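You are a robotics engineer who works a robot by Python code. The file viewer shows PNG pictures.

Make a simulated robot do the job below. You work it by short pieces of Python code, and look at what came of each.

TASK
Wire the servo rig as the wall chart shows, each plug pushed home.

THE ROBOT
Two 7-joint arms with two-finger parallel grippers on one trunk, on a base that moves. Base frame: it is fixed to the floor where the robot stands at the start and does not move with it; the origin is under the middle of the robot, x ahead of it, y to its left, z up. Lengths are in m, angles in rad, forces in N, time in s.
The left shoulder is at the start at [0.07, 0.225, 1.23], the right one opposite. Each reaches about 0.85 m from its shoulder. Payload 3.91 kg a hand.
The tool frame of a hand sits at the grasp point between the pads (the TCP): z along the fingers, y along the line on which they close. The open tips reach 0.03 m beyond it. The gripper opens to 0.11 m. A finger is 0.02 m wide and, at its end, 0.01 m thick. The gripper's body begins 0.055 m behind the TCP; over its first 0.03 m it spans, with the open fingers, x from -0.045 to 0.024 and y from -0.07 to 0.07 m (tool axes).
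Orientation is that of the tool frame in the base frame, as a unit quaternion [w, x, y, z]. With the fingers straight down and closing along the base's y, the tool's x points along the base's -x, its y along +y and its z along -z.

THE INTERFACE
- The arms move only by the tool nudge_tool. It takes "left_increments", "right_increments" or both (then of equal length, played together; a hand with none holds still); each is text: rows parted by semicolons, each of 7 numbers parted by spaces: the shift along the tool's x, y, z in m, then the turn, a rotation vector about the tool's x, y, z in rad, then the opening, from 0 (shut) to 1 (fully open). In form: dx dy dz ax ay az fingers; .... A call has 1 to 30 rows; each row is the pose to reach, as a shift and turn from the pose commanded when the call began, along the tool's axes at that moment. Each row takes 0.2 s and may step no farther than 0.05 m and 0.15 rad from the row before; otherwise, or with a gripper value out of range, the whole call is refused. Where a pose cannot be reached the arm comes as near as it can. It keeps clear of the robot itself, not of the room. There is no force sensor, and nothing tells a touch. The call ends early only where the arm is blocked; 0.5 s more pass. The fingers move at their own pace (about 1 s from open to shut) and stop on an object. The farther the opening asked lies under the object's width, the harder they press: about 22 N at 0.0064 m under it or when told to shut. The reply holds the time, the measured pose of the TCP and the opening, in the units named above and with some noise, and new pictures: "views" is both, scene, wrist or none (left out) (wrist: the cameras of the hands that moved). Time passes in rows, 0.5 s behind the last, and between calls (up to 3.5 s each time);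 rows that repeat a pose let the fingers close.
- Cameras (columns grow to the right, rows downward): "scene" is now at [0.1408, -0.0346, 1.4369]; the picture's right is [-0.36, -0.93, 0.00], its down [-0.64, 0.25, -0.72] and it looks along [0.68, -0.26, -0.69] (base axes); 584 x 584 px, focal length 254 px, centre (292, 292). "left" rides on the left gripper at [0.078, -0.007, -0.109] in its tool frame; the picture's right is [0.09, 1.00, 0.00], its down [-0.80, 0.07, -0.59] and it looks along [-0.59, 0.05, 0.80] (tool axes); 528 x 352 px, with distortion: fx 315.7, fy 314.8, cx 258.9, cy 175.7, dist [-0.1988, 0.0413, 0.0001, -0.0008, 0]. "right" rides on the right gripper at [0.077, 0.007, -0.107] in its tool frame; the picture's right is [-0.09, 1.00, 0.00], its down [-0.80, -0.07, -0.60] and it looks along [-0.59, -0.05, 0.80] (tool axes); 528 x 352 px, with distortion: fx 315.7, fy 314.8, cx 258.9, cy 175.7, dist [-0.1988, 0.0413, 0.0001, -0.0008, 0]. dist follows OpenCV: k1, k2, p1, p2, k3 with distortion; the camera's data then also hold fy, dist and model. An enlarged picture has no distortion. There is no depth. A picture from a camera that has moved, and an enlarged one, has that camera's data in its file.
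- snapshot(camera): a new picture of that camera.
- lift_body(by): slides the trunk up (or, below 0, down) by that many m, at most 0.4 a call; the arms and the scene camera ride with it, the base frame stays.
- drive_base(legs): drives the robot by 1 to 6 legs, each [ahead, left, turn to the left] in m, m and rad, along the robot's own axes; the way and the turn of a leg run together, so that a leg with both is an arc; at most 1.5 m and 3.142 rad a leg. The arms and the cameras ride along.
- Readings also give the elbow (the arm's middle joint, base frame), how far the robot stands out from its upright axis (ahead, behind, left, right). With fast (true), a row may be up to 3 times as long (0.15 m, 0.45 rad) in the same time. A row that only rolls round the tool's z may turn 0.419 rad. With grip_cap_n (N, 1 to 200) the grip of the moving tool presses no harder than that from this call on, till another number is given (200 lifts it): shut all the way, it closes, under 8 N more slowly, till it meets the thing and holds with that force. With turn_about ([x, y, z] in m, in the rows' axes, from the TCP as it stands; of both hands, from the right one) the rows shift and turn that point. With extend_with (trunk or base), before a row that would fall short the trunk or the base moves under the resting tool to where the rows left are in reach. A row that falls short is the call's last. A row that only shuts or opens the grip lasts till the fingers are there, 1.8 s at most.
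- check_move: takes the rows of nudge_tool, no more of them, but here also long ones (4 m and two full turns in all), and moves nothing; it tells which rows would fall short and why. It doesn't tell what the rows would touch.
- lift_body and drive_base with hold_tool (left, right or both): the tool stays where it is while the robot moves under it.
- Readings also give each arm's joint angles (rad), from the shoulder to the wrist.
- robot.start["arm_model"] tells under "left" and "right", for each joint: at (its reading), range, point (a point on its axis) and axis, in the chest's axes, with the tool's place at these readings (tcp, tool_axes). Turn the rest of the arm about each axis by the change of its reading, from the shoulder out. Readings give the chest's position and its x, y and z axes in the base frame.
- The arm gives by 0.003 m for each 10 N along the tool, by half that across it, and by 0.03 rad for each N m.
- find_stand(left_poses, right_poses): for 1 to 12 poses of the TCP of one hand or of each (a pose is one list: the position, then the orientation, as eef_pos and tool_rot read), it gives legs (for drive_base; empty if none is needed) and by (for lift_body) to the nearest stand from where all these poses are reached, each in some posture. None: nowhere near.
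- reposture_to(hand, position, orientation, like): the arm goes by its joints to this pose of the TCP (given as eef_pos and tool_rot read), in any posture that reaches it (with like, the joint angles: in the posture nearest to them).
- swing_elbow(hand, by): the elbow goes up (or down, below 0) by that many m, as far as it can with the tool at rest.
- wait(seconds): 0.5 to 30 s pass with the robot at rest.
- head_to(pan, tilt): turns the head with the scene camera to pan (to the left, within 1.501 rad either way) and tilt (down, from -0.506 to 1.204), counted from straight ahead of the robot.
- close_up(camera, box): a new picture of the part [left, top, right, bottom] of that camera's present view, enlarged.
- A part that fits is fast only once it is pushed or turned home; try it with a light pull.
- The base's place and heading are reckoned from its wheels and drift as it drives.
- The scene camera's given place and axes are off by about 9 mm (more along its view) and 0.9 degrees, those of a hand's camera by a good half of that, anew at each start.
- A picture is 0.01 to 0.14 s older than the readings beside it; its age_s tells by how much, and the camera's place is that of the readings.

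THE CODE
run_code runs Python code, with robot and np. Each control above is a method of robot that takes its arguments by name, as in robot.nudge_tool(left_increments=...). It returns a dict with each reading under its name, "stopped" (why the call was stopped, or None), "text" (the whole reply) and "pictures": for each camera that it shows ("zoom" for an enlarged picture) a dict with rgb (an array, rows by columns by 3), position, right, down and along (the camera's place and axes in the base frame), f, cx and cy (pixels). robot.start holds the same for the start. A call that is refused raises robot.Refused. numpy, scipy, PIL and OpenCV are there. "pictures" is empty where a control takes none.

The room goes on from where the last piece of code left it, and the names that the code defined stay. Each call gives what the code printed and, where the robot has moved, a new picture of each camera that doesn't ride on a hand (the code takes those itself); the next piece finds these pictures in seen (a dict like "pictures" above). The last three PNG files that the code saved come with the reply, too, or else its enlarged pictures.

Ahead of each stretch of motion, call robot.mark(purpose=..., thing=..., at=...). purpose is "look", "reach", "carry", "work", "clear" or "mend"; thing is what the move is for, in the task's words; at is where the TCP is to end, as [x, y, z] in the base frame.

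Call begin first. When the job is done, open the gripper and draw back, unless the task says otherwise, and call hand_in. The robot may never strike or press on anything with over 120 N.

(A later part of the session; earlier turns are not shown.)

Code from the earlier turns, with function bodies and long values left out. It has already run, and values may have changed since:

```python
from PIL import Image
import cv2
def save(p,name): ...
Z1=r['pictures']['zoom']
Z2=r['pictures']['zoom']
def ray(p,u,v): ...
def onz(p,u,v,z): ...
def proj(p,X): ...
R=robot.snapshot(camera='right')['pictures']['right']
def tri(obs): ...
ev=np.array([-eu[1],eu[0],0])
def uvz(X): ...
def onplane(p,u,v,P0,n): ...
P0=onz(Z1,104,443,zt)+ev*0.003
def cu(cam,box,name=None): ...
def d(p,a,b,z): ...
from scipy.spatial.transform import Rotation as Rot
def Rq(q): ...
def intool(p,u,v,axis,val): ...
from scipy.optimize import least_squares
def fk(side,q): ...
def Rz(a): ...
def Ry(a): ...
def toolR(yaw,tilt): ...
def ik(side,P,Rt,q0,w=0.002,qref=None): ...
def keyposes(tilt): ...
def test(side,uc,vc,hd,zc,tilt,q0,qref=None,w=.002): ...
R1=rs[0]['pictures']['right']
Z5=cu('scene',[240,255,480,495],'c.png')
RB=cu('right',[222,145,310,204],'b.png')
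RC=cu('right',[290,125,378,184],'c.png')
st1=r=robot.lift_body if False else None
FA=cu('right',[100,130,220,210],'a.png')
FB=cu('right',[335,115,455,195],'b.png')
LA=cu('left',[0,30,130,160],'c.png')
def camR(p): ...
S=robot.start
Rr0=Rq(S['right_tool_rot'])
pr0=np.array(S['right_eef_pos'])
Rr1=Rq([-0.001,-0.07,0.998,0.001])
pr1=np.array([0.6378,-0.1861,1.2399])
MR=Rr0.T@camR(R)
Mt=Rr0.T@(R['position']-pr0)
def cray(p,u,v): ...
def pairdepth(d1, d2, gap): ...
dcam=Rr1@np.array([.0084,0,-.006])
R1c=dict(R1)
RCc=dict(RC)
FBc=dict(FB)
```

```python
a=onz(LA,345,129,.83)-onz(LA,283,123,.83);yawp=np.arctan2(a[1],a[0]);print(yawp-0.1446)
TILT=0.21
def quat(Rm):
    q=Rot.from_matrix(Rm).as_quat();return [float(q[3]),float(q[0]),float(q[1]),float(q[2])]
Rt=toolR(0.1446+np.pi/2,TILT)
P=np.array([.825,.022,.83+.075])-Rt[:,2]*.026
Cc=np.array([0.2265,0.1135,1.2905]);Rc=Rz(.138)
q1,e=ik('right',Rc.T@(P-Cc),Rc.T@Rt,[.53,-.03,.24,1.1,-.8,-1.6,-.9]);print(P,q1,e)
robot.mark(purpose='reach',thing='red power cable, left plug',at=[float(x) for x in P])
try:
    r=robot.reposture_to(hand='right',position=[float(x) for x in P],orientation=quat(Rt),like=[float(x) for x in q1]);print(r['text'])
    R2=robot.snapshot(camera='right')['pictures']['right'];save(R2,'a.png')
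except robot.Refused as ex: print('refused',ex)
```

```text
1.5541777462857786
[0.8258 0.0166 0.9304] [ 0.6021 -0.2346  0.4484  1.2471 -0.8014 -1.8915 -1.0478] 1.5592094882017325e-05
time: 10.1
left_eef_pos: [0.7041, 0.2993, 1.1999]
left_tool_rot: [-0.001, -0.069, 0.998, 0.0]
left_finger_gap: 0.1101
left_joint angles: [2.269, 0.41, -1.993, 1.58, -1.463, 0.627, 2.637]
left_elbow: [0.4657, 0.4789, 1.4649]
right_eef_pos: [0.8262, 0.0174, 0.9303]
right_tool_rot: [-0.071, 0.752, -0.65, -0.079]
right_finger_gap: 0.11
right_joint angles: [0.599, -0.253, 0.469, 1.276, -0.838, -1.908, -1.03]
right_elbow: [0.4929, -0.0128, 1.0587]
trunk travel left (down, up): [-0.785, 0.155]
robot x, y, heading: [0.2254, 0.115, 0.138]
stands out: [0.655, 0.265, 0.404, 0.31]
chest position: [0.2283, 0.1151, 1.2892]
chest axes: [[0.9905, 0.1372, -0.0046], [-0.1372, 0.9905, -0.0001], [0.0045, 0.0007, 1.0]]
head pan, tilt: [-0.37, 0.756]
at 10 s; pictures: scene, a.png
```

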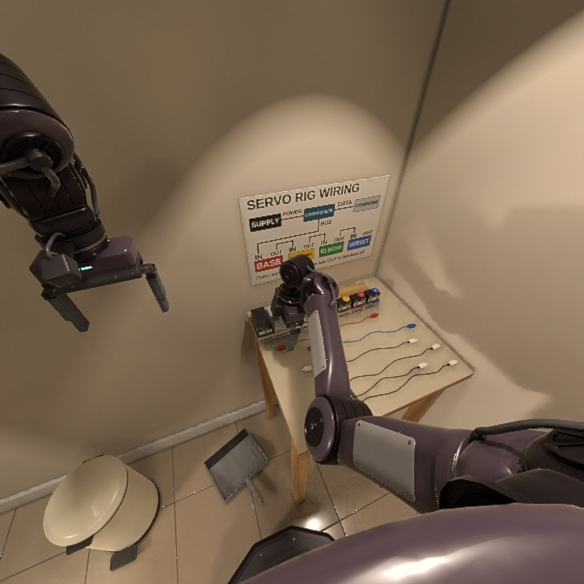

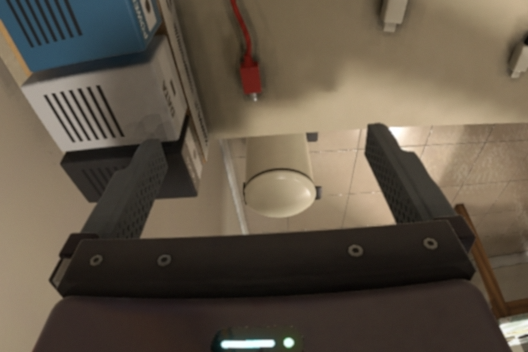

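```python
import time
def mosaic(cam,box,F=1800.):
    W,H=(584,584) if cam=='scene' else (528,352)
    tw,th=(W/6.,H/6.)
    nx=int(np.ceil((box[2]-box[0]-tw)/(tw*.85)-1e-6))+1;ny=int(np.ceil((box[3]-box[1]-th)/(th*.8)-1e-6))+1
    xs=np.linspace(box[0],box[2]-tw,max(nx,1));ys=np.linspace(box[1],box[3]-th,max(ny,1))
    T=[cu(cam,[x,y,x+tw,y+th]) for y in ys for x in xs]
    ext=np.array([[(-t['cx'])/t['f'],(-t['cy'])/t['f'],(t['rgb'].shape[1]-1-t['cx'])/t['f'],(t['rgb'].shape[0]-1-t['cy'])/t['f']] for t in T])
    cx=np.ceil(-ext[:,0].min()*F);cy=np.ceil(-ext[:,1].min()*F);w=int(ext[:,2].max()*F+cx)+1;h=int(ext[:,3].max()*F+cy)+1
    acc=np.zeros((h,w,3),np.float32);wt=np.zeros((h,w),np.float32)
    for t in T:
        s=F/t['f'];M=np.array([[s,0,cx-s*t['cx']],[0,s,cy-s*t['cy']]])
        hh,ww=t['rgb'].shape[:2];yy,xx=np.mgrid[:hh,:ww];wm=np.clip(np.minimum(np.minimum(xx,ww-1-xx),np.minimum(yy,hh-1-yy))-1,0,30).astype(np.float32)
        wi=cv2.warpAffine(wm,M,(w,h));acc+=cv2.warpAffine(t['rgb'].astype(np.float32),M,(w,h),flags=cv2.INTER_CUBIC,borderMode=cv2.BORDER_REPLICATE)*wi[...,None];wt+=wi
    p={k:T[0][k] for k in('position','right','down','along')};p.update(f=F,cx=float(cx),cy=float(cy),rgb=np.clip(acc/np.maximum(wt,1e-6)[...,None],0,255).astype(np.uint8),tiles=T)
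    return p
t0=time.time();M2=mosaic('right',[0,0,440,200]);print(time.time()-t0,M2['rgb'].shape,len(M2['tiles']))
Image.fromarray(M2['rgb']).resize((M2['rgb'].shape[1]//2,M2['rgb'].shape[0]//2)).save('a.png')
def crop(p,box,name=None,k=1):
    x0,y0,x1,y1=[int(b) for b in box];x0=max(x0,0);y0=max(y0,0);q={kk:v for kk,v in p.items() if kk!='tiles'}
    im=p['rgb'][y0:y1,x0:x1]
    if k!=1: im=cv2.resize(im,None,fx=k,fy=k,interpolation=cv2.INTER_CUBIC)
    q['rgb']=im;q['f']=p['f']*k;q['cx']=(p['cx']-x0+.5)*k-.5;q['cy']=(p['cy']-y0+.5)*k-.5
    if name: save(q,name)
    return q
print(M2['cx'],M2['cy'])
```

```text
38.4854040145874 (1469, 3098, 3) 30
1865.0 1270.0
at 10 s; pictures: a.png
```

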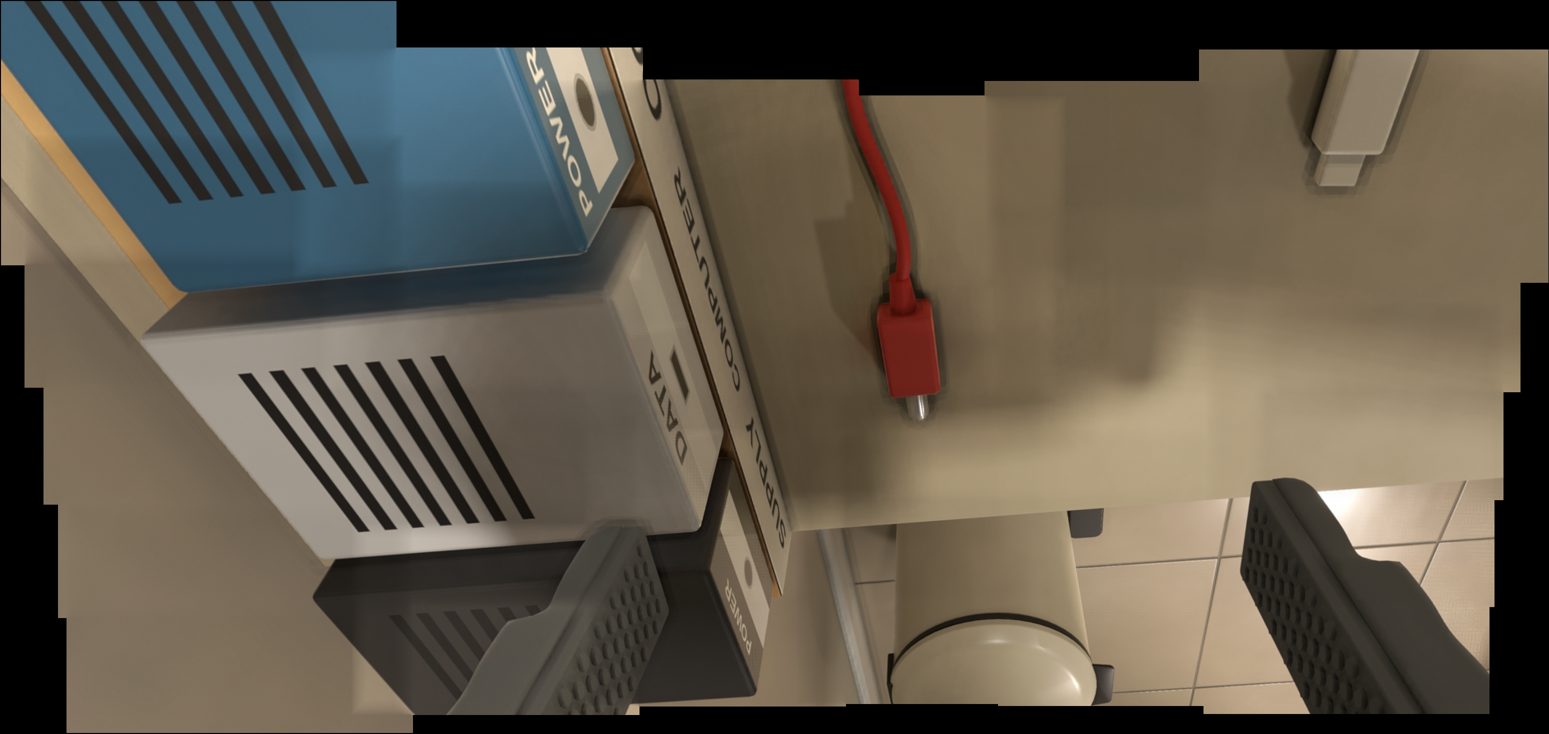

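```python
c1=crop(M2,[1650,500,2010,880],'a.png',2)
c2=crop(M2,[420,620,1480,1120],'b.png',1)
c3=crop(FB,[0,70,200,354],'c.png',3)
```

```text
at 10 s; pictures: a.png, b.png, c.png
```

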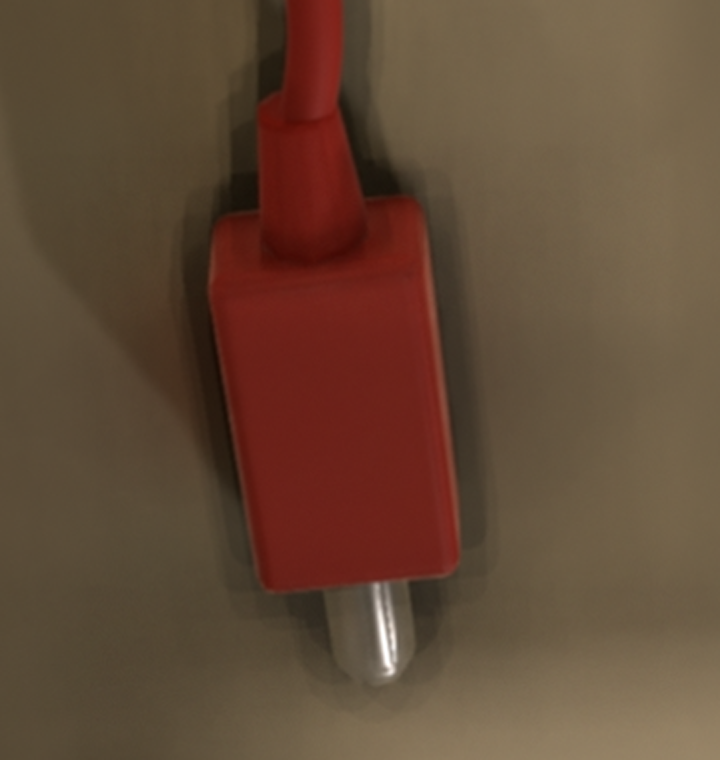

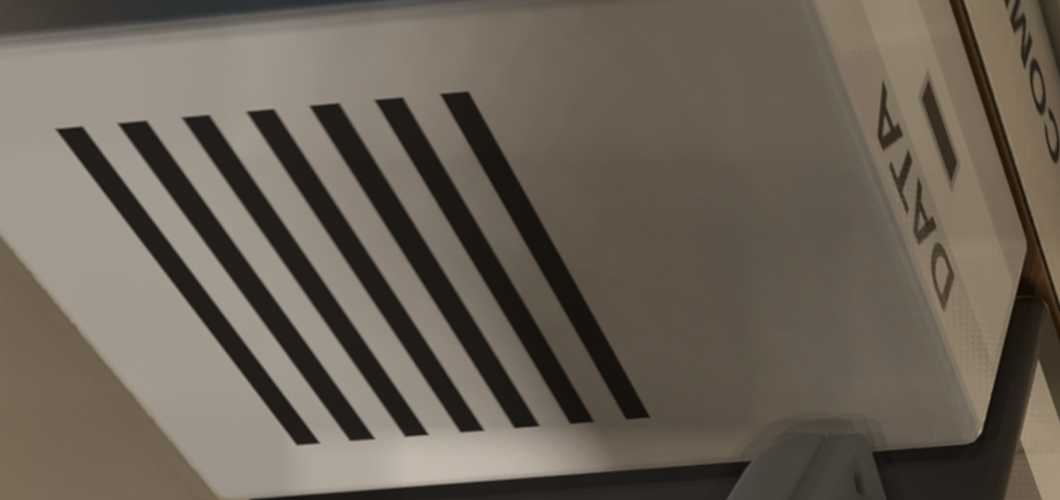

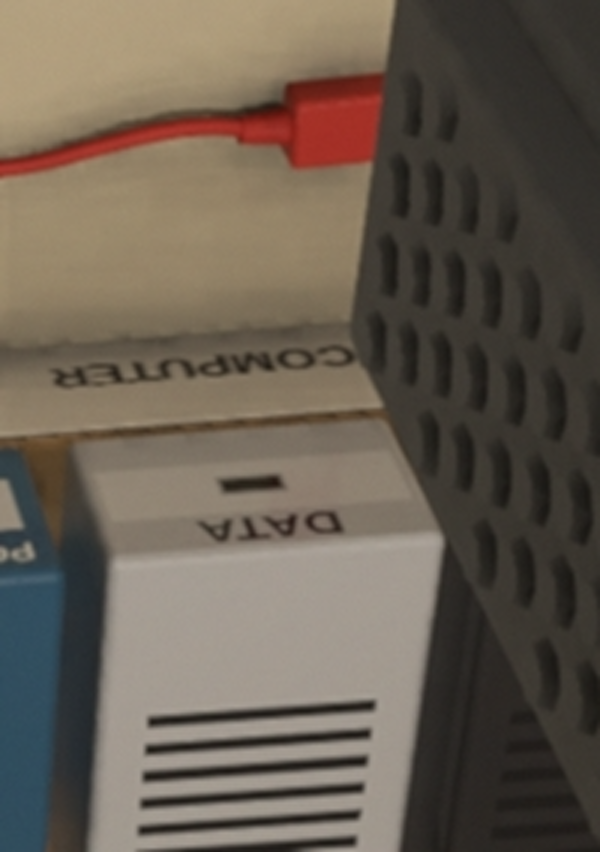

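```python
def nrm(p,u,v):
    dd=cray(p,u,v);return dd[:2]/dd[2]
def orth(M):
    U,_,Vt=np.linalg.svd(M);return U@Vt
MR=orth(np.array([[-.0885,.9961,0],[-.802,-.0712,-.593],[-.5907,-.0525,.8051]]).T);Mt=np.array([.0772,.0068,-.1074])
def toolpose(p):
    Rt=orth(camR(p))@MR.T;return np.array(p['position'])-Rt@Mt,Rt
VIEWS={'R1':toolpose(R1),'R2':toolpose(M2)}
print(VIEWS)
VIEWS['R1']=((VIEWS['R1'][0]+pr1+np.array([0.6369,-0.1852,1.2408]))/3,VIEWS['R1'][1])
VIEWS['R2']=((VIEWS['R2'][0]+np.array([0.8262,0.0174,0.9303])+P)/3,VIEWS['R2'][1])
OBS=[]
def ob(view,name,p,u,v,s=1.): OBS.append((view,name,nrm(p,u,v),s/1800.))
for i,(a,b) in enumerate([((455,93),(637,418)),((390,99),(580,422)),((326,104),(525,427)),((262,111),(470,431)),((198,117),(415,435))]):
    ob('R2',f'cv{i}r',c2,*a);ob('R2',f'cv{i}l',c2,*b)
for i,(a,b) in enumerate([((148,722),(375,705)),((146,749),(371,734)),((143,776),(367,761)),((141,803),(363,788)),((139,830),(359,815))]):
    ob('R1',f'cv{i}r',c3,*a);ob('R1',f'cv{i}l',c3,*b)
ob('R2','comp',c2,939,130,1.5);ob('R1','comp',c3,252,484)
ob('R2','cp',M2,1170,202,3);ob('R1','cp',RC,236,265)
ob('R2','relief',c1,299,118,4);ob('R1','relief',c3,240,128,2)
ob('R2','rc1',c1,210,290,4);ob('R1','rc1',c3,292,168,2)
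ob('R2','rc2',c1,428,275,4);ob('R1','rc2',c3,287,102,2)
FING=[(nrm(FA,270,48),(1,-1)),(nrm(FA,309,168),(-1,-1)),(nrm(FB,134,62),(1,1)),(nrm(FB,118,185),(-1,1))]
def BA(OBS,VIEWS,verbose=True):
    vs=list(VIEWS);ns=sorted({o[1] for o in OBS})
    X0=[]
    for n in ns:
        A=np.zeros((3,3));b=np.zeros(3)
        for v,nn,xy,s in OBS:
            if nn==n:
                p,Rt=VIEWS[v];o=p+Rt@(Mt+[.008,0,-.006]);dd=Rt@MR@np.r_[xy,1];dd/=np.linalg.norm(dd);M=np.eye(3)-np.outer(dd,dd);A+=M;b+=M@o
        X0.append(np.linalg.solve(A,b))
    x0=np.r_[np.zeros(6),.0095,.03,np.zeros(6*len(vs)),np.ravel(X0)]
    def un(x):
        mt=Mt+x[:3];mr=MR@Rot.from_rotvec(x[3:6]).as_matrix();cams={}
        for i,v in enumerate(vs):
            dv=x[8+6*i:14+6*i];p,Rt=VIEWS[v];Rt=Rot.from_rotvec(dv[3:]).as_matrix()@Rt;cams[v]=(p+dv[:3]+Rt@mt,Rt@mr)
        return mt,mr,cams,dict(zip(ns,x[8+6*len(vs):].reshape(-1,3)))
    def f(x):
        mt,mr,cams,Xs=un(x);res=[]
        for v,n,xy,s in OBS:
            c=cams[v][1].T@(Xs[n]-cams[v][0]);res+=list((c[:2]/c[2]-xy)/s)
        for xy,(sx,sy) in FING:
            c=mr.T@(np.array([sx*x[6],sy*.055,x[7]])-mt);res+=list((c[:2]/c[2]-xy)/(3/1800))
        res+=list(x[:3]/.006)+list(x[3:6]/.009)+[(x[6]-.0095)/.0005,(x[7]-.03)/.001]
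        for i,v in enumerate(vs):
            dv=x[8+6*i:14+6*i];res+=list(dv[:3]/.0006)+list(dv[3:]/.002)
        return np.array(res)
    s=least_squares(f,x0,x_scale=.001)
    cov=np.linalg.inv(s.jac.T@s.jac)
    if verbose: print('cost',s.cost,'mount',s.x[:8],'+-',np.sqrt(np.diag(cov))[:8]);print('views',s.x[8:8+6*len(vs)].reshape(-1,6))
    return un(s.x),s,cov
(mt,mr,cams,Xs),s,cov=BA(OBS,VIEWS)
for n in Xs: print(n,Xs[n],uvz(Xs[n]))
print(s.fun[:2*len(OBS)].round(1))
```

```text
{'R1': (array([ 0.6385, -0.1847,  1.2401]), array([[-0.9906, -0.1367, -0.0022],
       [-0.1367,  0.9906,  0.0013],
       [ 0.002 ,  0.0016, -1.    ]])), 'R2': (array([0.8252, 0.0185, 0.9301]), array([[ 0.1425, -0.9895, -0.0254],
       [-0.9671, -0.1446,  0.2095],
       [-0.211 , -0.0053, -0.9775]]))}
cost 6.380653767157298 mount [ 0.0089 -0.0023 -0.0063  0.0024  0.0043 -0.0073  0.0095  0.0301] +- [0.0005 0.0006 0.0011 0.0026 0.003  0.0022 0.0002 0.001 ]
views [[ 0.      0.0001  0.      0.0005 -0.0001 -0.    ]
 [-0.     -0.0001 -0.     -0.0002 -0.0001  0.0001]]
comp [0.879  0.0139 0.8628] [0.0876 0.3405 0.8628]
cp [ 0.8872 -0.0354  0.8622] [0.1376 0.3414 0.8622]
cv0l [0.9097 0.0375 0.8817] [0.0688 0.3742 0.8817]
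cv0r [0.9156 0.0006 0.8814] [0.1061 0.3748 0.8814]
cv1l [0.9156 0.0383 0.8817] [0.0688 0.3802 0.8817]
cv1r [0.9216 0.0017 0.8812] [0.1059 0.3808 0.8812]
cv2l [0.9213 0.0391 0.882 ] [0.0688 0.3859 0.882 ]
cv2r [0.9272 0.0023 0.8814] [0.106  0.3865 0.8814]
cv3l [0.927  0.0399 0.8821] [0.0689 0.3917 0.8821]
cv3r [0.9329 0.0032 0.8817] [0.106  0.3922 0.8817]
cv4l [0.9327 0.0406 0.8822] [0.0689 0.3975 0.8822]
cv4r [0.9387 0.0041 0.8817] [0.1059 0.3981 0.8817]
rc1 [0.84   0.021  0.8253] [0.075  0.3029 0.8253]
rc2 [0.8271 0.0173 0.8276] [0.0768 0.2896 0.8276]
relief [0.8351 0.012  0.8213] [0.0832 0.2968 0.8213]
[ 0.  -0.1  0.  -0.   0.1 -0.1 -0.1  0.1  0.  -0.1 -0.   0.   0.  -0.1 -0.   0.   0.  -0.  -0.1  0.1  0.1  0.2  0.   0.   0.2  0.3 -0.1 -0.3  0.1  0.3 -0.
 -0.1  0.1  0.3 -0.  -0.2  0.   0.  -0.1 -0.4 -0.1  0.2 -0.4 -0.4 -0.1  0.4 -0.6 -0.2  0.  -0.   0.   0.  -0.   0.  -0.  -0.   0.4 -1.2  1.6  0.9]
at 10 s; pictures: none, as the robot has not moved
```

```python
CMD=[P.copy(),Rt.copy()];GRIP=[1.0];LOG=[]
def fix(p,pose=None):
    q=dict(p);tp,tR=toolpose(p) if pose is None else pose
    Rc_=tR@mr;q['position']=tp+tR@mt;q['right'],q['down'],q['along']=Rc_.T;return q
def withcam(p,cam):
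    q=dict(p);q['position']=cam[0];q['right'],q['down'],q['along']=cam[1].T;return q
def rows_for(path):
    P0_,R0_=CMD;out=[]
    for Pp,Rp,g in path:
        out.append(' '.join('%.5f'%x for x in np.r_[R0_.T@(Pp-P0_),Rot.from_matrix(R0_.T@Rp).as_rotvec(),g]))
    return '; '.join(out)
def play(path,check=False,**kw):
    txt=rows_for(path)
    if check: return robot.check_move(right_increments=txt)
    r=robot.nudge_tool(right_increments=txt,**kw)
    CMD[0],CMD[1]=path[-1][0].copy(),path[-1][1].copy();GRIP[0]=path[-1][2]
    pm=np.array(r['right_eef_pos']);Rm=Rq(r['right_tool_rot'])
    LOG.append((CMD[0].copy(),CMD[1].copy(),r))
    print('t',r['time'],'stopped',r['stopped'],'meas-cmd mm',((pm-CMD[0])*1000).round(1),'rot mrad',(Rot.from_matrix(Rm@CMD[1].T).as_rotvec()*1000).round(0),'gap',r['right_finger_gap'],'q',r['right_joint angles'],'chest',r['chest position'])
    if r['stopped']: print(r['text'])
    return r
def slerp(Ra,Rb,s): return Rot.from_rotvec(Rot.from_matrix(Rb@Ra.T).as_rotvec()*s).as_matrix()@Ra
def line(Pb,Rb=None,g=None,n=3,start=None,ease=True):
    Pa,Ra=(CMD if start is None else start)[:2];Rb=Ra if Rb is None else Rb;g=GRIP[0] if g is None else g
    ss=np.arange(1,n+1)/n
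    if ease and n>2: ss=0.5*ss+0.5*(0.5-0.5*np.cos(np.pi*ss))
    return [(Pa+(Pb-Pa)*s,slerp(Ra,Rb,s),g) for s in ss]
cc=withcam(c1,cams['R2']);ZT=0.8165
pts=[onz(cc,*uv,ZT+.010) for uv in [(210,290),(428,275),(460,575),(262,594)]]
print(np.array(pts));rear=(pts[0]+pts[1])/2;front=(pts[2]+pts[3])/2;ax=front-rear;print('len',np.linalg.norm(ax),'w',np.linalg.norm(pts[0]-pts[1]),np.linalg.norm(pts[2]-pts[3]));yawp=np.arctan2(ax[1],ax[0]);print(yawp)
def grasp_pose(front,yaw,zt,clear=.001,back=.013):
    Rg=toolR(yaw,TILT);tip=np.array([front[0],front[1],zt+clear+.01*np.sin(TILT)])-back*np.array([np.cos(yaw),np.sin(yaw),0])
    return tip-.03*Rg[:,2],Rg
Pg,Rg=grasp_pose(front,yawp,ZT);print(Pg,CMD[0])
Ph=Pg+[0,0,.016];g=.028/.11
mid=np.r_[Ph[:2],CMD[0][2]-.010]
path=line(mid,Rg,g,n=5,ease=False);path+=line(Ph,Rg,g,n=5,start=path[-1])
print(play(path,check=True)['text'])
robot.mark(purpose='reach',thing='red power cable, left plug',at=[float(x) for x in Pg])
r=play(path,views='wrist')
save(r['pictures']['right'],'a.png')
G3=cu('right',[190,85,330,178],'b.png')
```

```text
[[0.84   0.0203 0.8265]
 [0.8272 0.0186 0.8265]
 [0.8238 0.0389 0.8265]
 [0.8363 0.041  0.8265]]
len 0.020803030517432635 w 0.01292117393795326 0.012629051112967976
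1.7423421731938233
[0.8334 0.021  0.8489] [0.8258 0.0166 0.9304]
every row is in reach
t 12.6 stopped None meas-cmd mm [ 0.3  1.  -0.2] rot mrad [-1.  4. -3.] gap 0.0282 q [0.581, -0.12, 0.333, 1.061, -0.81, -1.674, -1.005] chest [0.2283, 0.115, 1.2892]
at 13 s; pictures: scene, a.png, b.png
```

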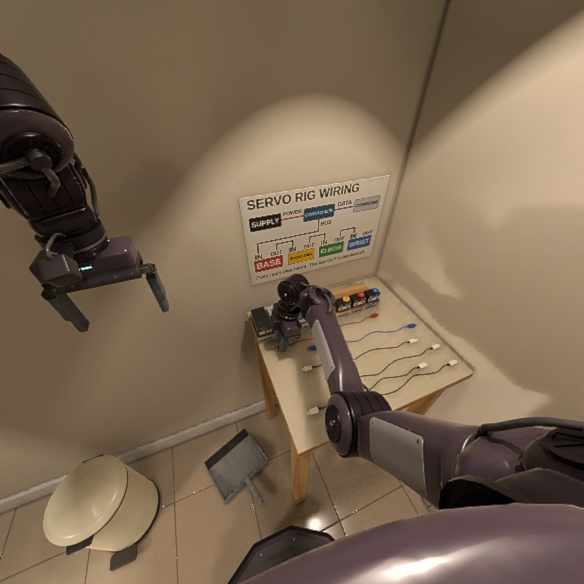

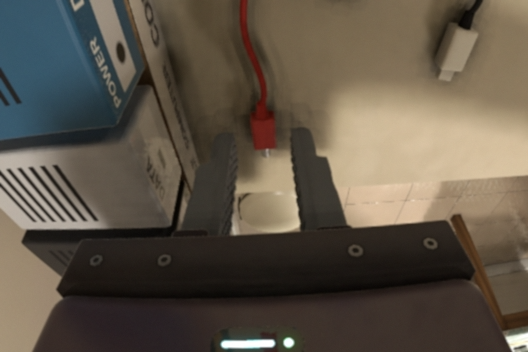

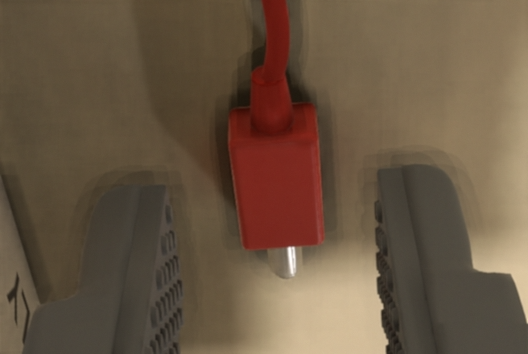

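```python
G3a=cu('right',[0,150,120,230]);G3b=cu('right',[218,100,306,159]);G3c=cu('right',[90,20,178,79])
def big(p,name,k=2): return crop(p,[0,0,p['rgb'].shape[1],p['rgb'].shape[0]],name,k)
g3a=big(G3a,'a.png');g3b=big(G3b,'b.png');g3c=big(G3c,'c.png',1)
```

```text
at 13 s; pictures: a.png, b.png, c.png
```

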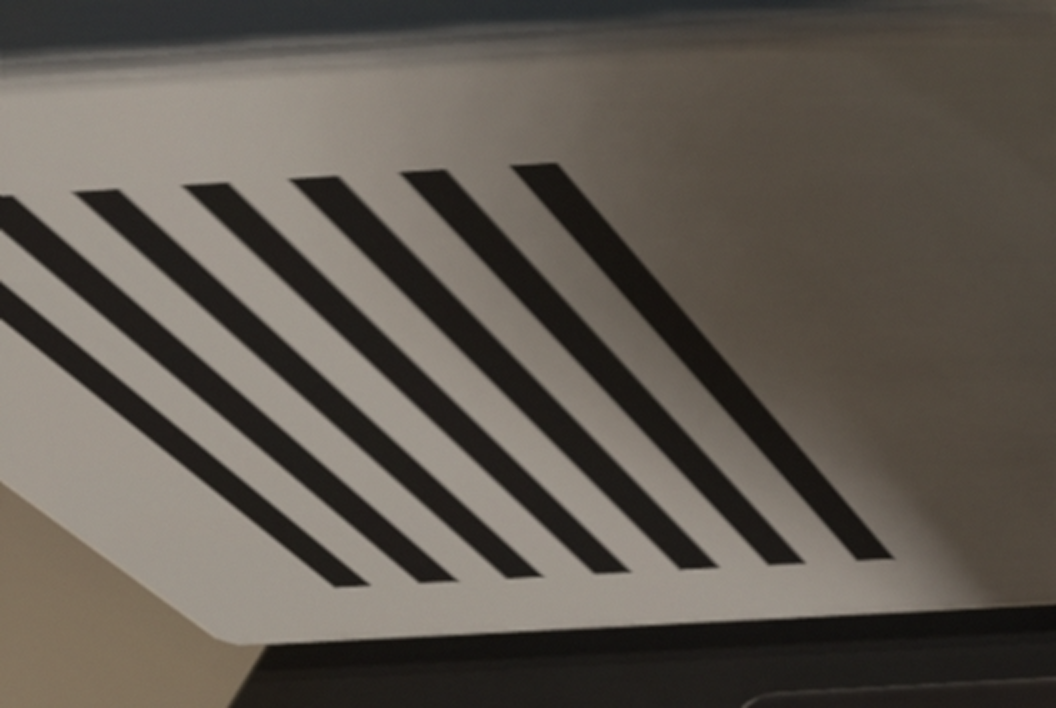

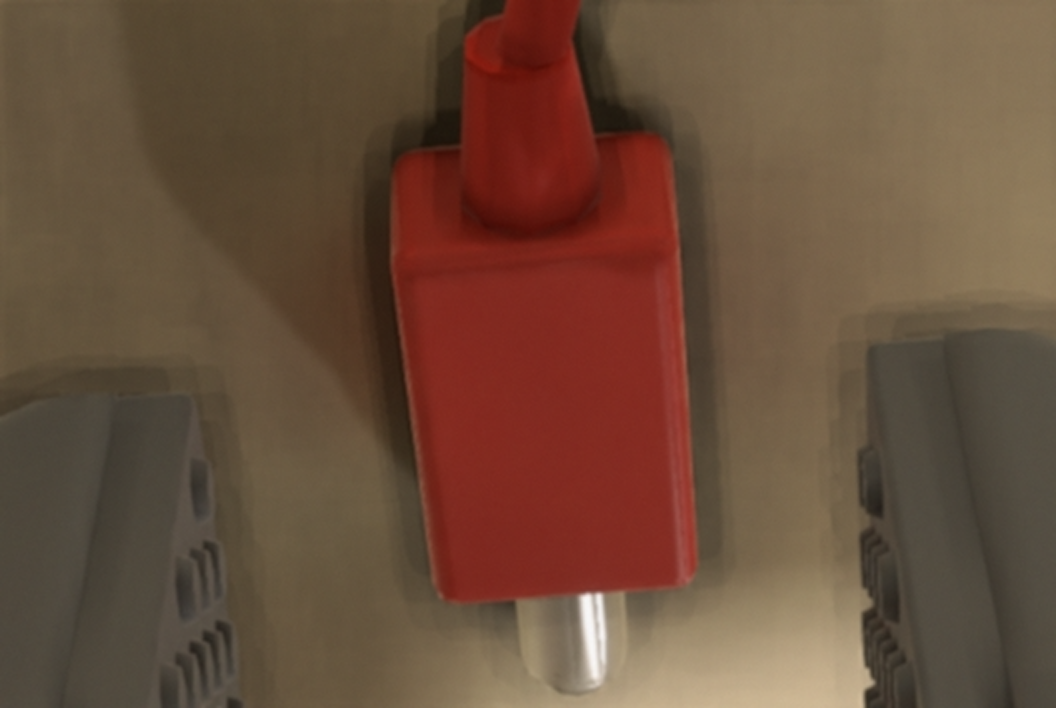

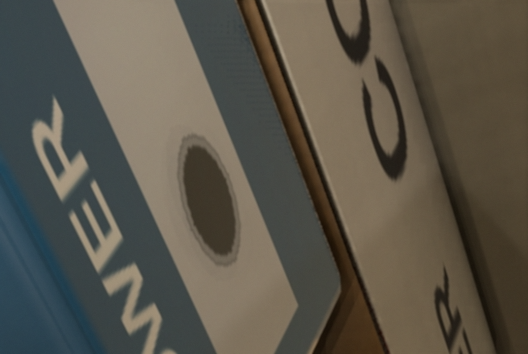

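```python
def avgpose(r,p):
    tp,tR=toolpose(p);pm=np.array(r['right_eef_pos']);Rm=Rq(r['right_tool_rot'])
    return (tp+pm+2*CMD[0])/4, slerp(slerp(tR,Rm,.5),CMD[1],.2)
VIEWS['R3']=avgpose(r,G3a)
for i,(a,b) in enumerate([((534,165),(875,559)),((423,171),(785,563)),((314,178),(698,568)),((205,184),(612,573)),((96,191),(524,577))]):
    ob('R3',f'cv{i}r',g3a,*a);ob('R3',f'cv{i}l',g3a,*b)
ob('R3','cp',g3c,209,200,1.5)
OBS=[o for o in OBS if o[1] not in('rc1','rc2','relief')]
ob('R2','relief',c1,298,111,2);ob('R1','relief',c3,240,128,2);ob('R3','relief',g3b,518,45,2)
for n,a,b in [('fa',(260,595),(438,603)),('fb',(462,575),(697,586)),('ra',(214,214),(393,153)),('rb',(424,195),(668,130))]:
    ob('R2',n,c1,*a,1.5);ob('R3',n,g3b,*b,1.5)
(mt,mr,cams,Xs),s,cov=BA(OBS,VIEWS)
for n in ['comp','cp','relief','fa','fb','ra','rb']: print(n,Xs[n])
print(np.abs(s.fun[:2*len(OBS)]).max())
from scipy.ndimage import map_coordinates,gaussian_filter
def sil_pts(p,C,Rp,dims,r):
    """silhouette of a rounded box (centre C, axes Rp): list of (pixel, outward normal, local point)"""
    o=Rp.T@(np.array(p['position'])-C);h=np.array(dims)/2-r;out=[]
    for ax in range(3):
        a,b=[i for i in range(3) if i!=ax]
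        for sa in(-1,1):
            for sb in(-1,1):
                e=np.zeros(3);e[a]=sa*h[a];e[b]=sb*h[b]
                w=o-e;w[ax]=0;dn=np.linalg.norm(w);w/=dn
                t=np.cross(np.eye(3)[ax],w)
                for sg in(-1,1):
                    n=w*r/dn+sg*t*np.sqrt(1-(r/dn)**2)
                    if n[a]*sa>=0 and n[b]*sb>=0: out.append((ax,e,n))
    return out
def edge_search(img,uv,nv,rng,wt=None):
    ts=np.arange(-rng,rng+.01,.5);tv=np.array([-nv[1],nv[0]]);prof=0
    for o in(-2,-1,0,1,2):
        xy=uv+tv*o+ts[:,None]*nv
        prof=prof+np.stack([map_coordinates(img[...,c],[xy[:,1],xy[:,0]],order=1,mode='nearest') for c in range(img.shape[2])],1)/5
    g=np.linalg.norm(np.gradient(prof,axis=0),axis=1)*2
    gw=g*np.exp(-.5*(ts/(rng*.9))**2)
    i=int(np.argmax(gw[1:-1]))+1;den=g[i-1]-2*g[i]+g[i+1]
    return ts[i]+(np.clip(.5*(g[i-1]-g[i+1])/den,-1,1)*.5 if den<0 else 0),g[i]
def feat(p,mode):
    im=gaussian_filter(p['rgb'].astype(np.float32),(.8,.8,0))
    if mode=='red': return (255*(im[...,0]-im[...,1])/(im.sum(2)+20))[...,None]
    if mode=='blue': return (255*(im[...,2]-im[...,0])/(im.sum(2)+20))[...,None]
    return im
def box_meas(p,img,C,Rp,dims,r,rng,skip=None,n=14):
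    out=[];h=np.array(dims)/2-r
    for ax,e,nn in sil_pts(p,C,Rp,dims,r):
        for tt in np.linspace(-.92,.92,n):
            loc=e+nn*r;loc[ax]=tt*h[ax]
            if skip and skip(ax,loc): continue
            uv,uv2,uv3=proj(p,[C+Rp@loc,C+Rp@(loc+np.eye(3)[ax]*1e-4),C+Rp@(loc+nn*1e-4)])
            if not(3<uv[0]<img.shape[1]-3 and 3<uv[1]<img.shape[0]-3): continue
            tv=(uv2-uv)/np.linalg.norm(uv2-uv);nv=np.array([tv[1],-tv[0]]);nv*=np.sign(nv@(uv3-uv))
            dlt,gm=edge_search(img,uv,nv,rng)
            out.append((ax,np.sign(e),nn,tt,uv+dlt*nv,nv,gm))
    return out
def box_res(p,meas,C,Rp,dims,r):
    h=np.array(dims)/2-r;L_=[]
    for ax,sg,nn,tt,q,nv,gm in meas:
        loc=sg*h+nn*r;loc[ax]=tt*h[ax];L_.append(C+Rp@loc)
    uv=proj(p,L_);return np.array([(u-m[4])@m[5] for u,m in zip(uv,meas)])
def show(p,name,pts=(),lines=(),k=2):
    im=cv2.resize(p['rgb'],None,fx=k,fy=k,interpolation=cv2.INTER_CUBIC).copy()
    for uv,col in pts: cv2.circle(im,(int(round(((uv[0]+.5)*k-.5)*16)),int(round(((uv[1]+.5)*k-.5)*16))),24,col,-1,cv2.LINE_AA,4)
    for X,col in lines:
        uv=(proj(p,X)+.5)*k-.5;cv2.polylines(im,[np.round(uv*16).astype(np.int32)],False,col,1,cv2.LINE_AA,4)
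    Image.fromarray(im).save(name)
v2=withcam(crop(M2,[1650,500,2010,880]),cams['R2']);v3=withcam(G3b,cams['R3']);v1=withcam(RC,cams['R1'])
Cc0=(Xs['fa']+Xs['fb']+Xs['ra']+Xs['rb'])/4
x=np.r_[Cc0,1.742,0,.022,.013,.009]
vw=[v2,v3,v1];ims=[feat(v,'red') for v in vw]
skips=[lambda ax,l:ax==1 and l[0]<0 and abs(l[1])<.0042]*2+[lambda ax,l:(ax!=0 and (l[0]>0 or abs(l[1])<.005)) or l[0]>.002]
def pr(x): return x[:3],Rz(x[3])@Ry(x[4]),x[5:8]
for rng in(12,6,3):
    ms=[box_meas(v,im,*pr(x),.001,rng,sk) for v,im,sk in zip(vw,ims,skips)]
    s_=least_squares(lambda x:np.r_[np.concatenate([box_res(v,m,*pr(x),.001) for v,m in zip(vw,ms)]),x[4]/.01],x,x_scale=.001,loss='soft_l1',f_scale=.5);x=s_.x
    print(x,np.median(np.abs(s_.fun)))
print('bottom',x[2]-x[7]/2)
show(v3,'a.png',[(m[4],(0,255,0)) for m in ms[1]])
```

```text
cost 11.195058693825992 mount [ 0.0089 -0.0016 -0.0063  0.0016  0.0007 -0.008   0.0095  0.0301] +- [0.0004 0.0005 0.0011 0.0024 0.0028 0.0022 0.0002 0.001 ]
views [[-0.      0.0001  0.0001  0.0003 -0.0002  0.0013]
 [ 0.     -0.0009 -0.0003 -0.0004 -0.     -0.0005]
 [-0.      0.0007  0.0003  0.0001  0.0001 -0.0006]]
comp [0.8789 0.0124 0.8634]
cp [ 0.8863 -0.0371  0.8644]
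relief [0.8354 0.0104 0.8221]
fa [0.8366 0.0401 0.8265]
fb [0.8241 0.0378 0.8267]
ra [0.8403 0.0179 0.8204]
rb [0.8277 0.0167 0.819 ]
1.0914562709947395
[ 0.8322  0.0284  0.8227  1.7449 -0.0192  0.0212  0.0126  0.0089] 0.5507826175573612
[ 0.8322  0.0284  0.8227  1.745  -0.0207  0.0212  0.0126  0.0089] 0.5136123511590232
[ 0.8322  0.0284  0.8227  1.745  -0.0184  0.0212  0.0126  0.0089] 0.5045183724487772
bottom 0.8182558131632072
at 13 s; pictures: a.png
```

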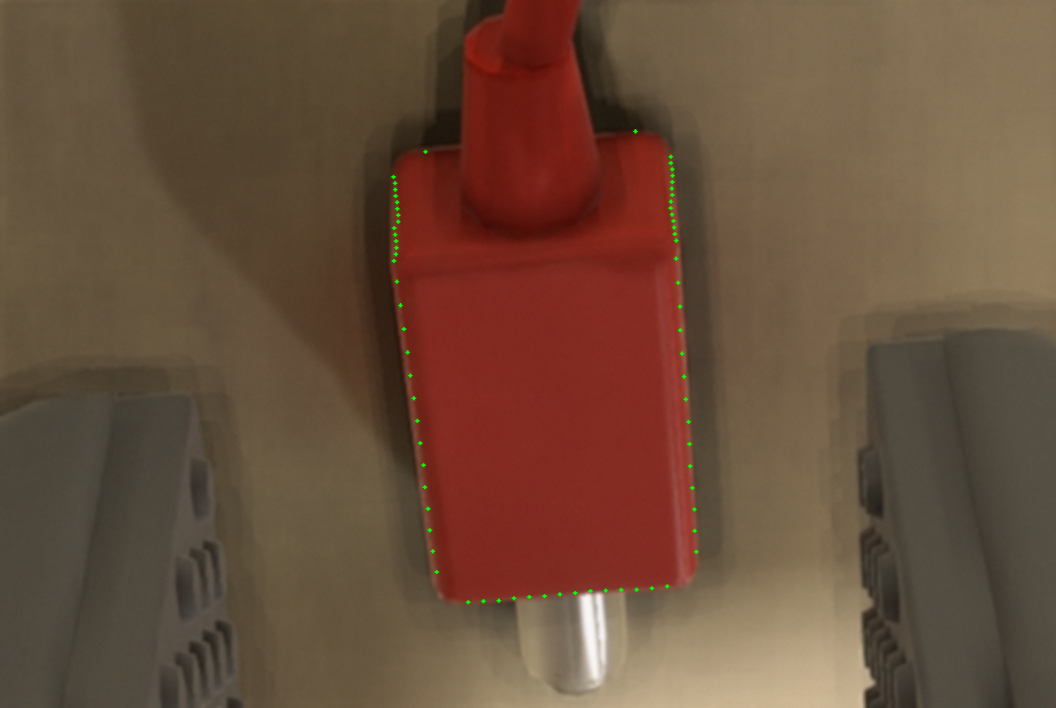

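```python
ZT=0.8182
def cam2tool(cam):
    Rt_=cam[1]@mr.T;return cam[0]-Rt_@mt,Rt_
tp,tR=cam2tool(cams['R3']);print((tp-CMD[0])*1000,Rot.from_matrix(tR@CMD[1].T).as_rotvec())
Cp,Rp,DIM=pr(x);DIM=DIM.copy();front=Cp+Rp[:,0]*DIM[0]/2
Pg,Rg=grasp_pose(front,x[3],ZT,clear=.001,back=.0125)
Pc=CMD[0]+(Pg-tp);print(Pg,Pc)
path=line(Pc,Rg,n=3);path+=[(Pc,Rg,GRIP[0]),(Pc,Rg,0.)]
r=play(path)
H0=cu('right',[200,120,332,208],'a.png')
```

```text
[ 0.4016  1.5261 -0.0941] [ 0.0002  0.0029 -0.0029]
[0.8336 0.0204 0.8506] [0.8332 0.0189 0.8507]
t 14.7 stopped None meas-cmd mm [-0.7  0.3  1.5] rot mrad [-2.  1.  4.] gap 0.0119 q [0.576, -0.098, 0.312, 1.028, -0.806, -1.632, -1.012] chest [0.2282, 0.1149, 1.2892]
at 15 s; pictures: scene, a.png
```

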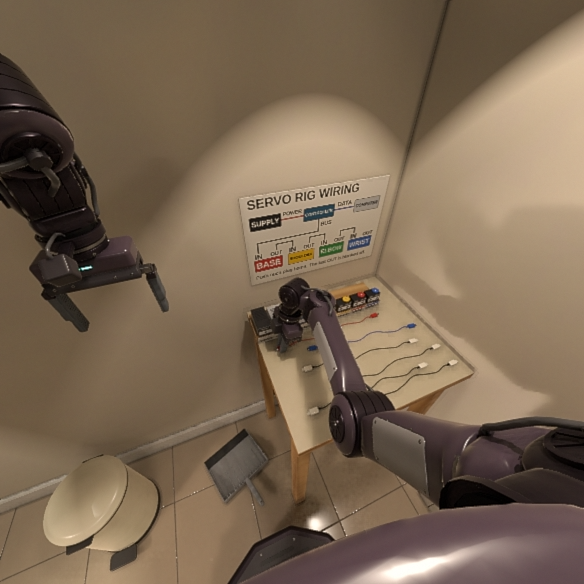

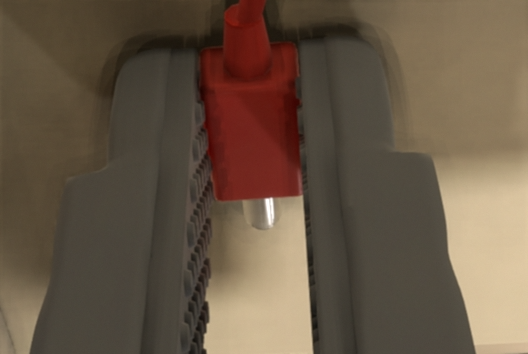

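```python
def toolcam(p):
    q=dict(p);q['position']=mt.copy();q['right'],q['down'],q['along']=mr.T;return q
H1=toolcam(cu('right',[220,122,308,181]))
# expected plug in tool frame
Ct=Rg.T@(Cp-Pg);Ct[1]=0;Rpt=Rg.T@Rz(x[3]);print(Ct,Rpt)
def fit_hand(H,mode,Ct,Rpt,dims,name='a.png',zs=.001,rngs=(14,6,3),skip=None):
    im=feat(H,mode);y=np.zeros(6)
    skip=skip or (lambda ax,l:ax==1 and l[0]<0 and abs(l[1])<.0038)
    g=lambda y:(Ct+Rpt@y[:3],Rpt@Rot.from_rotvec(y[3:]).as_matrix(),dims)
    for rng in rngs:
        m=box_meas(H,im,*g(y),.001,rng,skip,n=24)
        s_=least_squares(lambda y:np.r_[box_res(H,m,*g(y),.001)/2,y[2]/zs,y[3:]/np.array([.02,.03,.02])],y,x_scale=.001,loss='soft_l1',f_scale=.5);y=s_.x
    print('shift mm',(y[:3]*1000).round(2),'rot',y[3:].round(3),'med',np.median(np.abs(s_.fun))*2)
    C_,R_,_=g(y);show(H,name,[(k[4],(0,255,0)) for k in m],boxlines(C_,R_,dims,(0,255,255)));return C_,R_
def boxlines(C,Rp,dims,col):
    h=np.array(dims)/2;out=[]
    for ax in range(3):
        a,b=[i for i in range(3) if i!=ax]
        for sa in(-1,1):
            for sb in(-1,1):
                e=np.zeros((2,3));e[:,a]=sa*h[a];e[:,b]=sb*h[b];e[:,ax]=[-h[ax],h[ax]];out.append((C+e@Rp.T,col))
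    return out
Ch,Rh=fit_hand(H1,'red',Ct,Rpt,DIM);print(Ch)
big(H1,'b.png');
```

```text
[-0.0022  0.      0.029 ] [[-0.978   0.     -0.2085]
 [ 0.      1.      0.    ]
 [ 0.2085  0.     -0.978 ]]
shift mm [ 2.32 -0.33 -3.1 ] rot [-0.006 -0.05   0.002] med 0.826992034266385
[-0.0038 -0.0003  0.0325]
at 15 s; pictures: a.png, b.png
```

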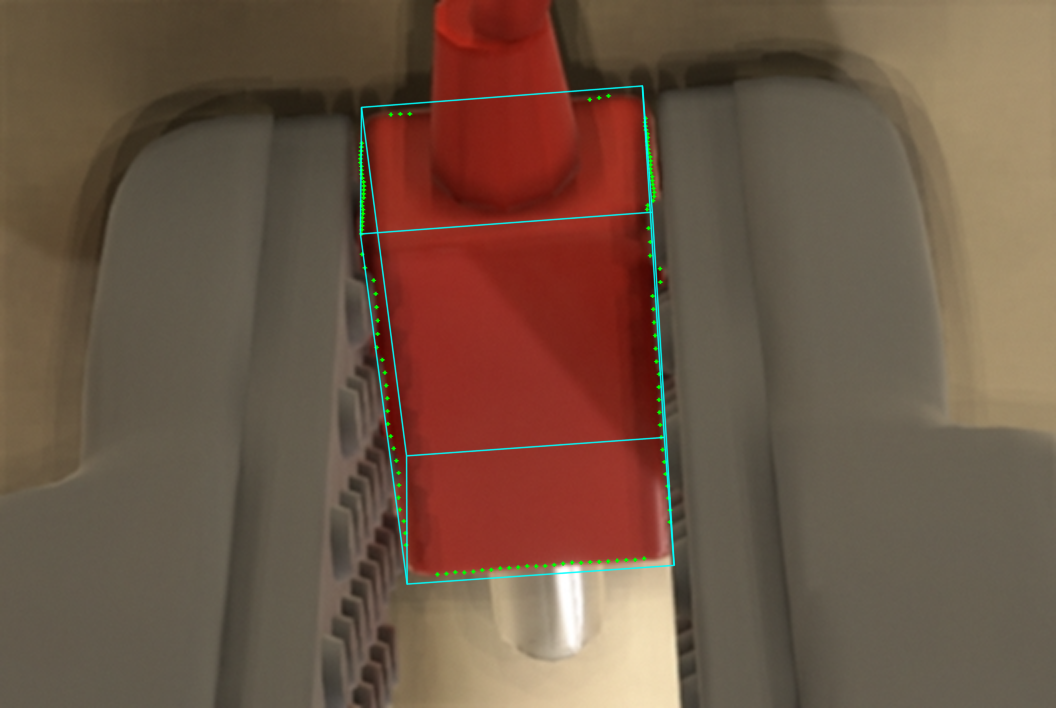

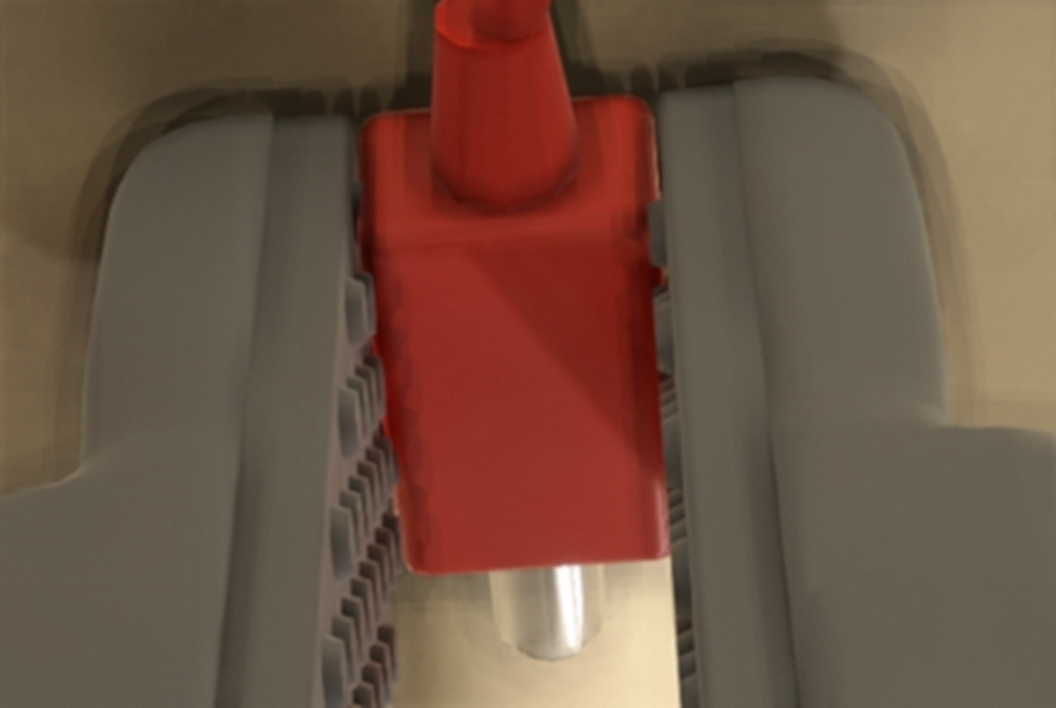

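```python
h1=big(H1,None)
FO=[(nrm(FA,270,48),-1,.11),(nrm(FB,134,62),1,.11),(nrm(g3b,191,394),-1,.0282),(nrm(g3b,868,346),1,.0282),(nrm(h1,348,117),-1,.0119),(nrm(h1,662,92),1,.0119)]
def f(y):
    res=[]
    for xy,sg,gp in FO:
        c=mr.T@(np.array([y[0],y[1]+sg*(gp/2+y[3]),y[2]])-mt);res+=list((c[:2]/c[2]-xy)*1800)
    return res
s_=least_squares(f,[.0095,0,.03,0],x_scale=.001);print(s_.x,s_.fun.round(1))
skH=lambda ax,l:(ax==1 and l[0]<0 and abs(l[1])<.0038) or (ax==0 and l[0]<.007) or (ax==2 and l[2]>-.001)
Ch,Rh=fit_hand(H1,'red',Ct,Rpt,DIM,skip=skH,zs=.003);print(Ch)
```

```text
[ 0.0082 -0.0002  0.0327  0.001 ] [-0.4 -2.1 -0.2 -0.1  0.5  0.6  0.3  0.6 -0.2 -0.1  0.1  1.1]
shift mm [ 0.24 -0.17 -0.88] rot [-0.006 -0.003  0.004] med 0.32363343933004396
[-0.0022 -0.0002  0.0299]
at 15 s; pictures: a.png
```

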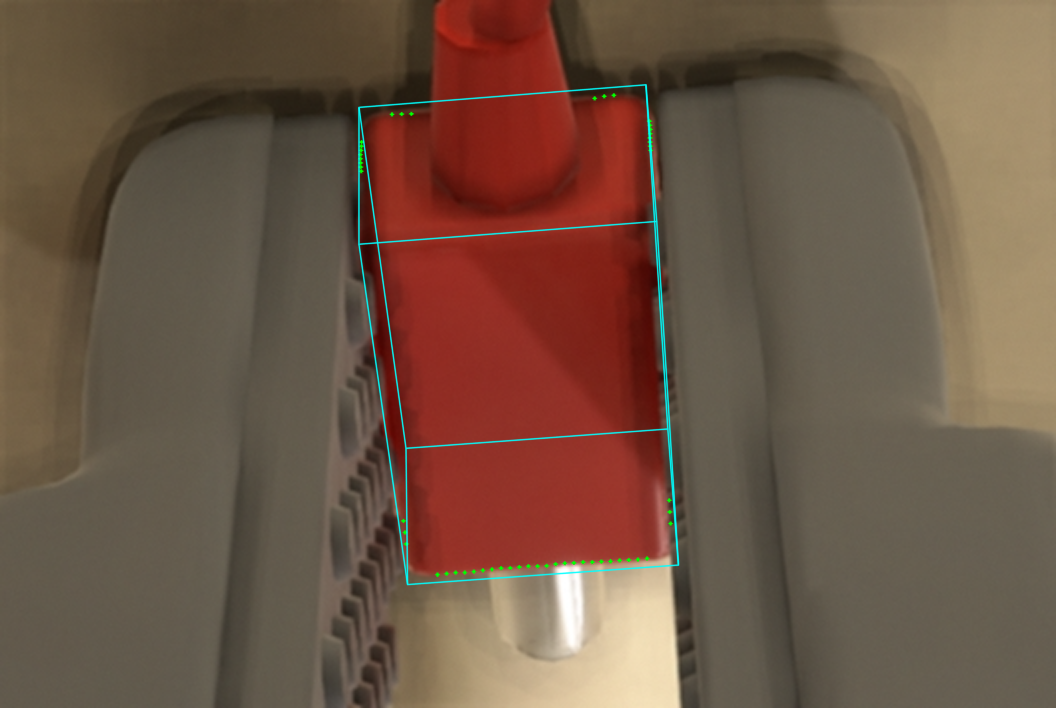

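```python
FING2=[(xy,1,sg,gp) for xy,sg,gp in FO]+[(nrm(FA,309,168),-1,-1,.11),(nrm(FB,118,185),-1,1,.11)]
def BA(OBS,VIEWS,verbose=True,extra=None):
    vs=list(VIEWS);ns=sorted({o[1] for o in OBS});X0=[]
    for n in ns:
        A=np.zeros((3,3));b=np.zeros(3)
        for v,nn,xy,s in OBS:
            if nn==n:
                p,Rt=VIEWS[v];o=p+Rt@(Mt+[.01,-.002,-.009]);dd=Rt@MR@np.r_[xy,1];dd/=np.linalg.norm(dd);M=np.eye(3)-np.outer(dd,dd);A+=M;b+=M@o
        X0.append(np.linalg.solve(A+1e-9*np.eye(3),b))
    K=9;x0=np.r_[np.zeros(6),.0095,.03,.001,np.zeros(6*len(vs)),np.ravel(X0)]
    def un(x):
        mt=Mt+x[:3];mr=MR@Rot.from_rotvec(x[3:6]).as_matrix();cams={}
        for i,v in enumerate(vs):
            dv=x[K+6*i:K+6+6*i];p,Rt=VIEWS[v];Rt=Rot.from_rotvec(dv[3:]).as_matrix()@Rt;cams[v]=(p+dv[:3]+Rt@mt,Rt@mr)
        return mt,mr,cams,dict(zip(ns,x[K+6*len(vs):].reshape(-1,3)))
    def f(x):
        mt,mr,cams,Xs=un(x);res=[]
        for v,n,xy,s in OBS:
            c=cams[v][1].T@(Xs[n]-cams[v][0]);res+=list((c[:2]/c[2]-xy)/s)
        for xy,sx,sy,gp in FING2:
            c=mr.T@(np.array([sx*x[6],sy*(gp/2+x[8]),x[7]])-mt);res+=list((c[:2]/c[2]-xy)/((1.5 if sx>0 else 3)/1800))
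        res+=list(x[:3]/.007)+list(x[3:6]/.009)+[(x[6]-.0095)/.0005,(x[7]-.03)/.001]
        for i,v in enumerate(vs):
            dv=x[K+6*i:K+6+6*i];res+=list(dv[:3]/.0007)+list(dv[3:]/.002)
        if extra: res+=list(extra(Xs))
        return np.array(res)
    s=least_squares(f,x0,x_scale=.001)
    cov=np.linalg.inv(s.jac.T@s.jac)
    if verbose: print('cost',s.cost,'mount',s.x[:K],'+-',np.sqrt(np.diag(cov))[:K]);print('views',s.x[K:K+6*len(vs)].reshape(-1,6))
    return un(s.x),s,cov
(mt,mr,cams,Xs),s,cov=BA(OBS,VIEWS);TIPZ=s.x[7]
for n in ['comp','cp','relief','cv0l','cv0r','cv4l','cv4r']: print(n,Xs[n])
v2=withcam(v2,cams['R2']);v3=withcam(G3b,cams['R3']);v1=withcam(RC,cams['R1']);vw=[v2,v3,v1]
x[:3]=(Xs['fa']+Xs['fb']+Xs['ra']+Xs['rb'])/4
for rng in(12,6,3):
    ms=[box_meas(v,im,*pr(x),.001,rng,sk) for v,im,sk in zip(vw,ims,skips)]
    s_=least_squares(lambda x:np.r_[np.concatenate([box_res(v,m,*pr(x),.001) for v,m in zip(vw,ms)]),x[4]/.01],x,x_scale=.001,loss='soft_l1',f_scale=.5);x=s_.x
print(x,'bottom',x[2]-x[7]/2);DIM=x[5:8].copy();ZT=x[2]-x[7]/2
H1=toolcam(H1);Ch,Rh=fit_hand(H1,'red',np.array([-.001,0,.0272]),Rpt,DIM,skip=skH,zs=.003);print(Ch)
print('plug centre over rear finger corner',(Rg@(Ch-np.array([s.x[6],0,TIPZ]))))
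sp=onplane(withcam(M2,cams['R2']),1498,1146,Xs['comp'],np.array([np.cos(.146),np.sin(.146),0]));print('sup',sp)
```

```text
cost 11.939322820203962 mount [ 0.0105 -0.0008 -0.0087  0.0004 -0.0031 -0.0073  0.0097  0.0302  0.001 ] +- [0.0004 0.0004 0.0011 0.0025 0.0025 0.0015 0.0001 0.001  0.0001]
views [[ 0.0001 -0.      0.0001  0.     -0.0005  0.0003]
 [-0.0001 -0.0008 -0.0004 -0.0004 -0.0001 -0.0002]
 [-0.      0.0008  0.0003 -0.      0.0002 -0.0004]]
comp [0.8789 0.0104 0.8656]
cp [ 0.8861 -0.0392  0.8666]
relief [0.8355 0.0085 0.8243]
cv0l [0.9095 0.0338 0.8845]
cv0r [ 0.915  -0.0033  0.8846]
cv4l [0.9329 0.0373 0.8845]
cv4r [0.9383 0.0003 0.8847]
[ 0.8323  0.0266  0.8248  1.7418 -0.019   0.0212  0.0126  0.009 ] bottom 0.8203193877273952
shift mm [ 0.02  0.   -0.5 ] rot [-0.007  0.     0.002] med 0.3293115056892284
[-0.0009  0.      0.0277]
plug centre over rear finger corner [-0.0017  0.0097  0.0047]
sup [0.8705 0.0676 0.8637]
at 15 s; pictures: a.png
```

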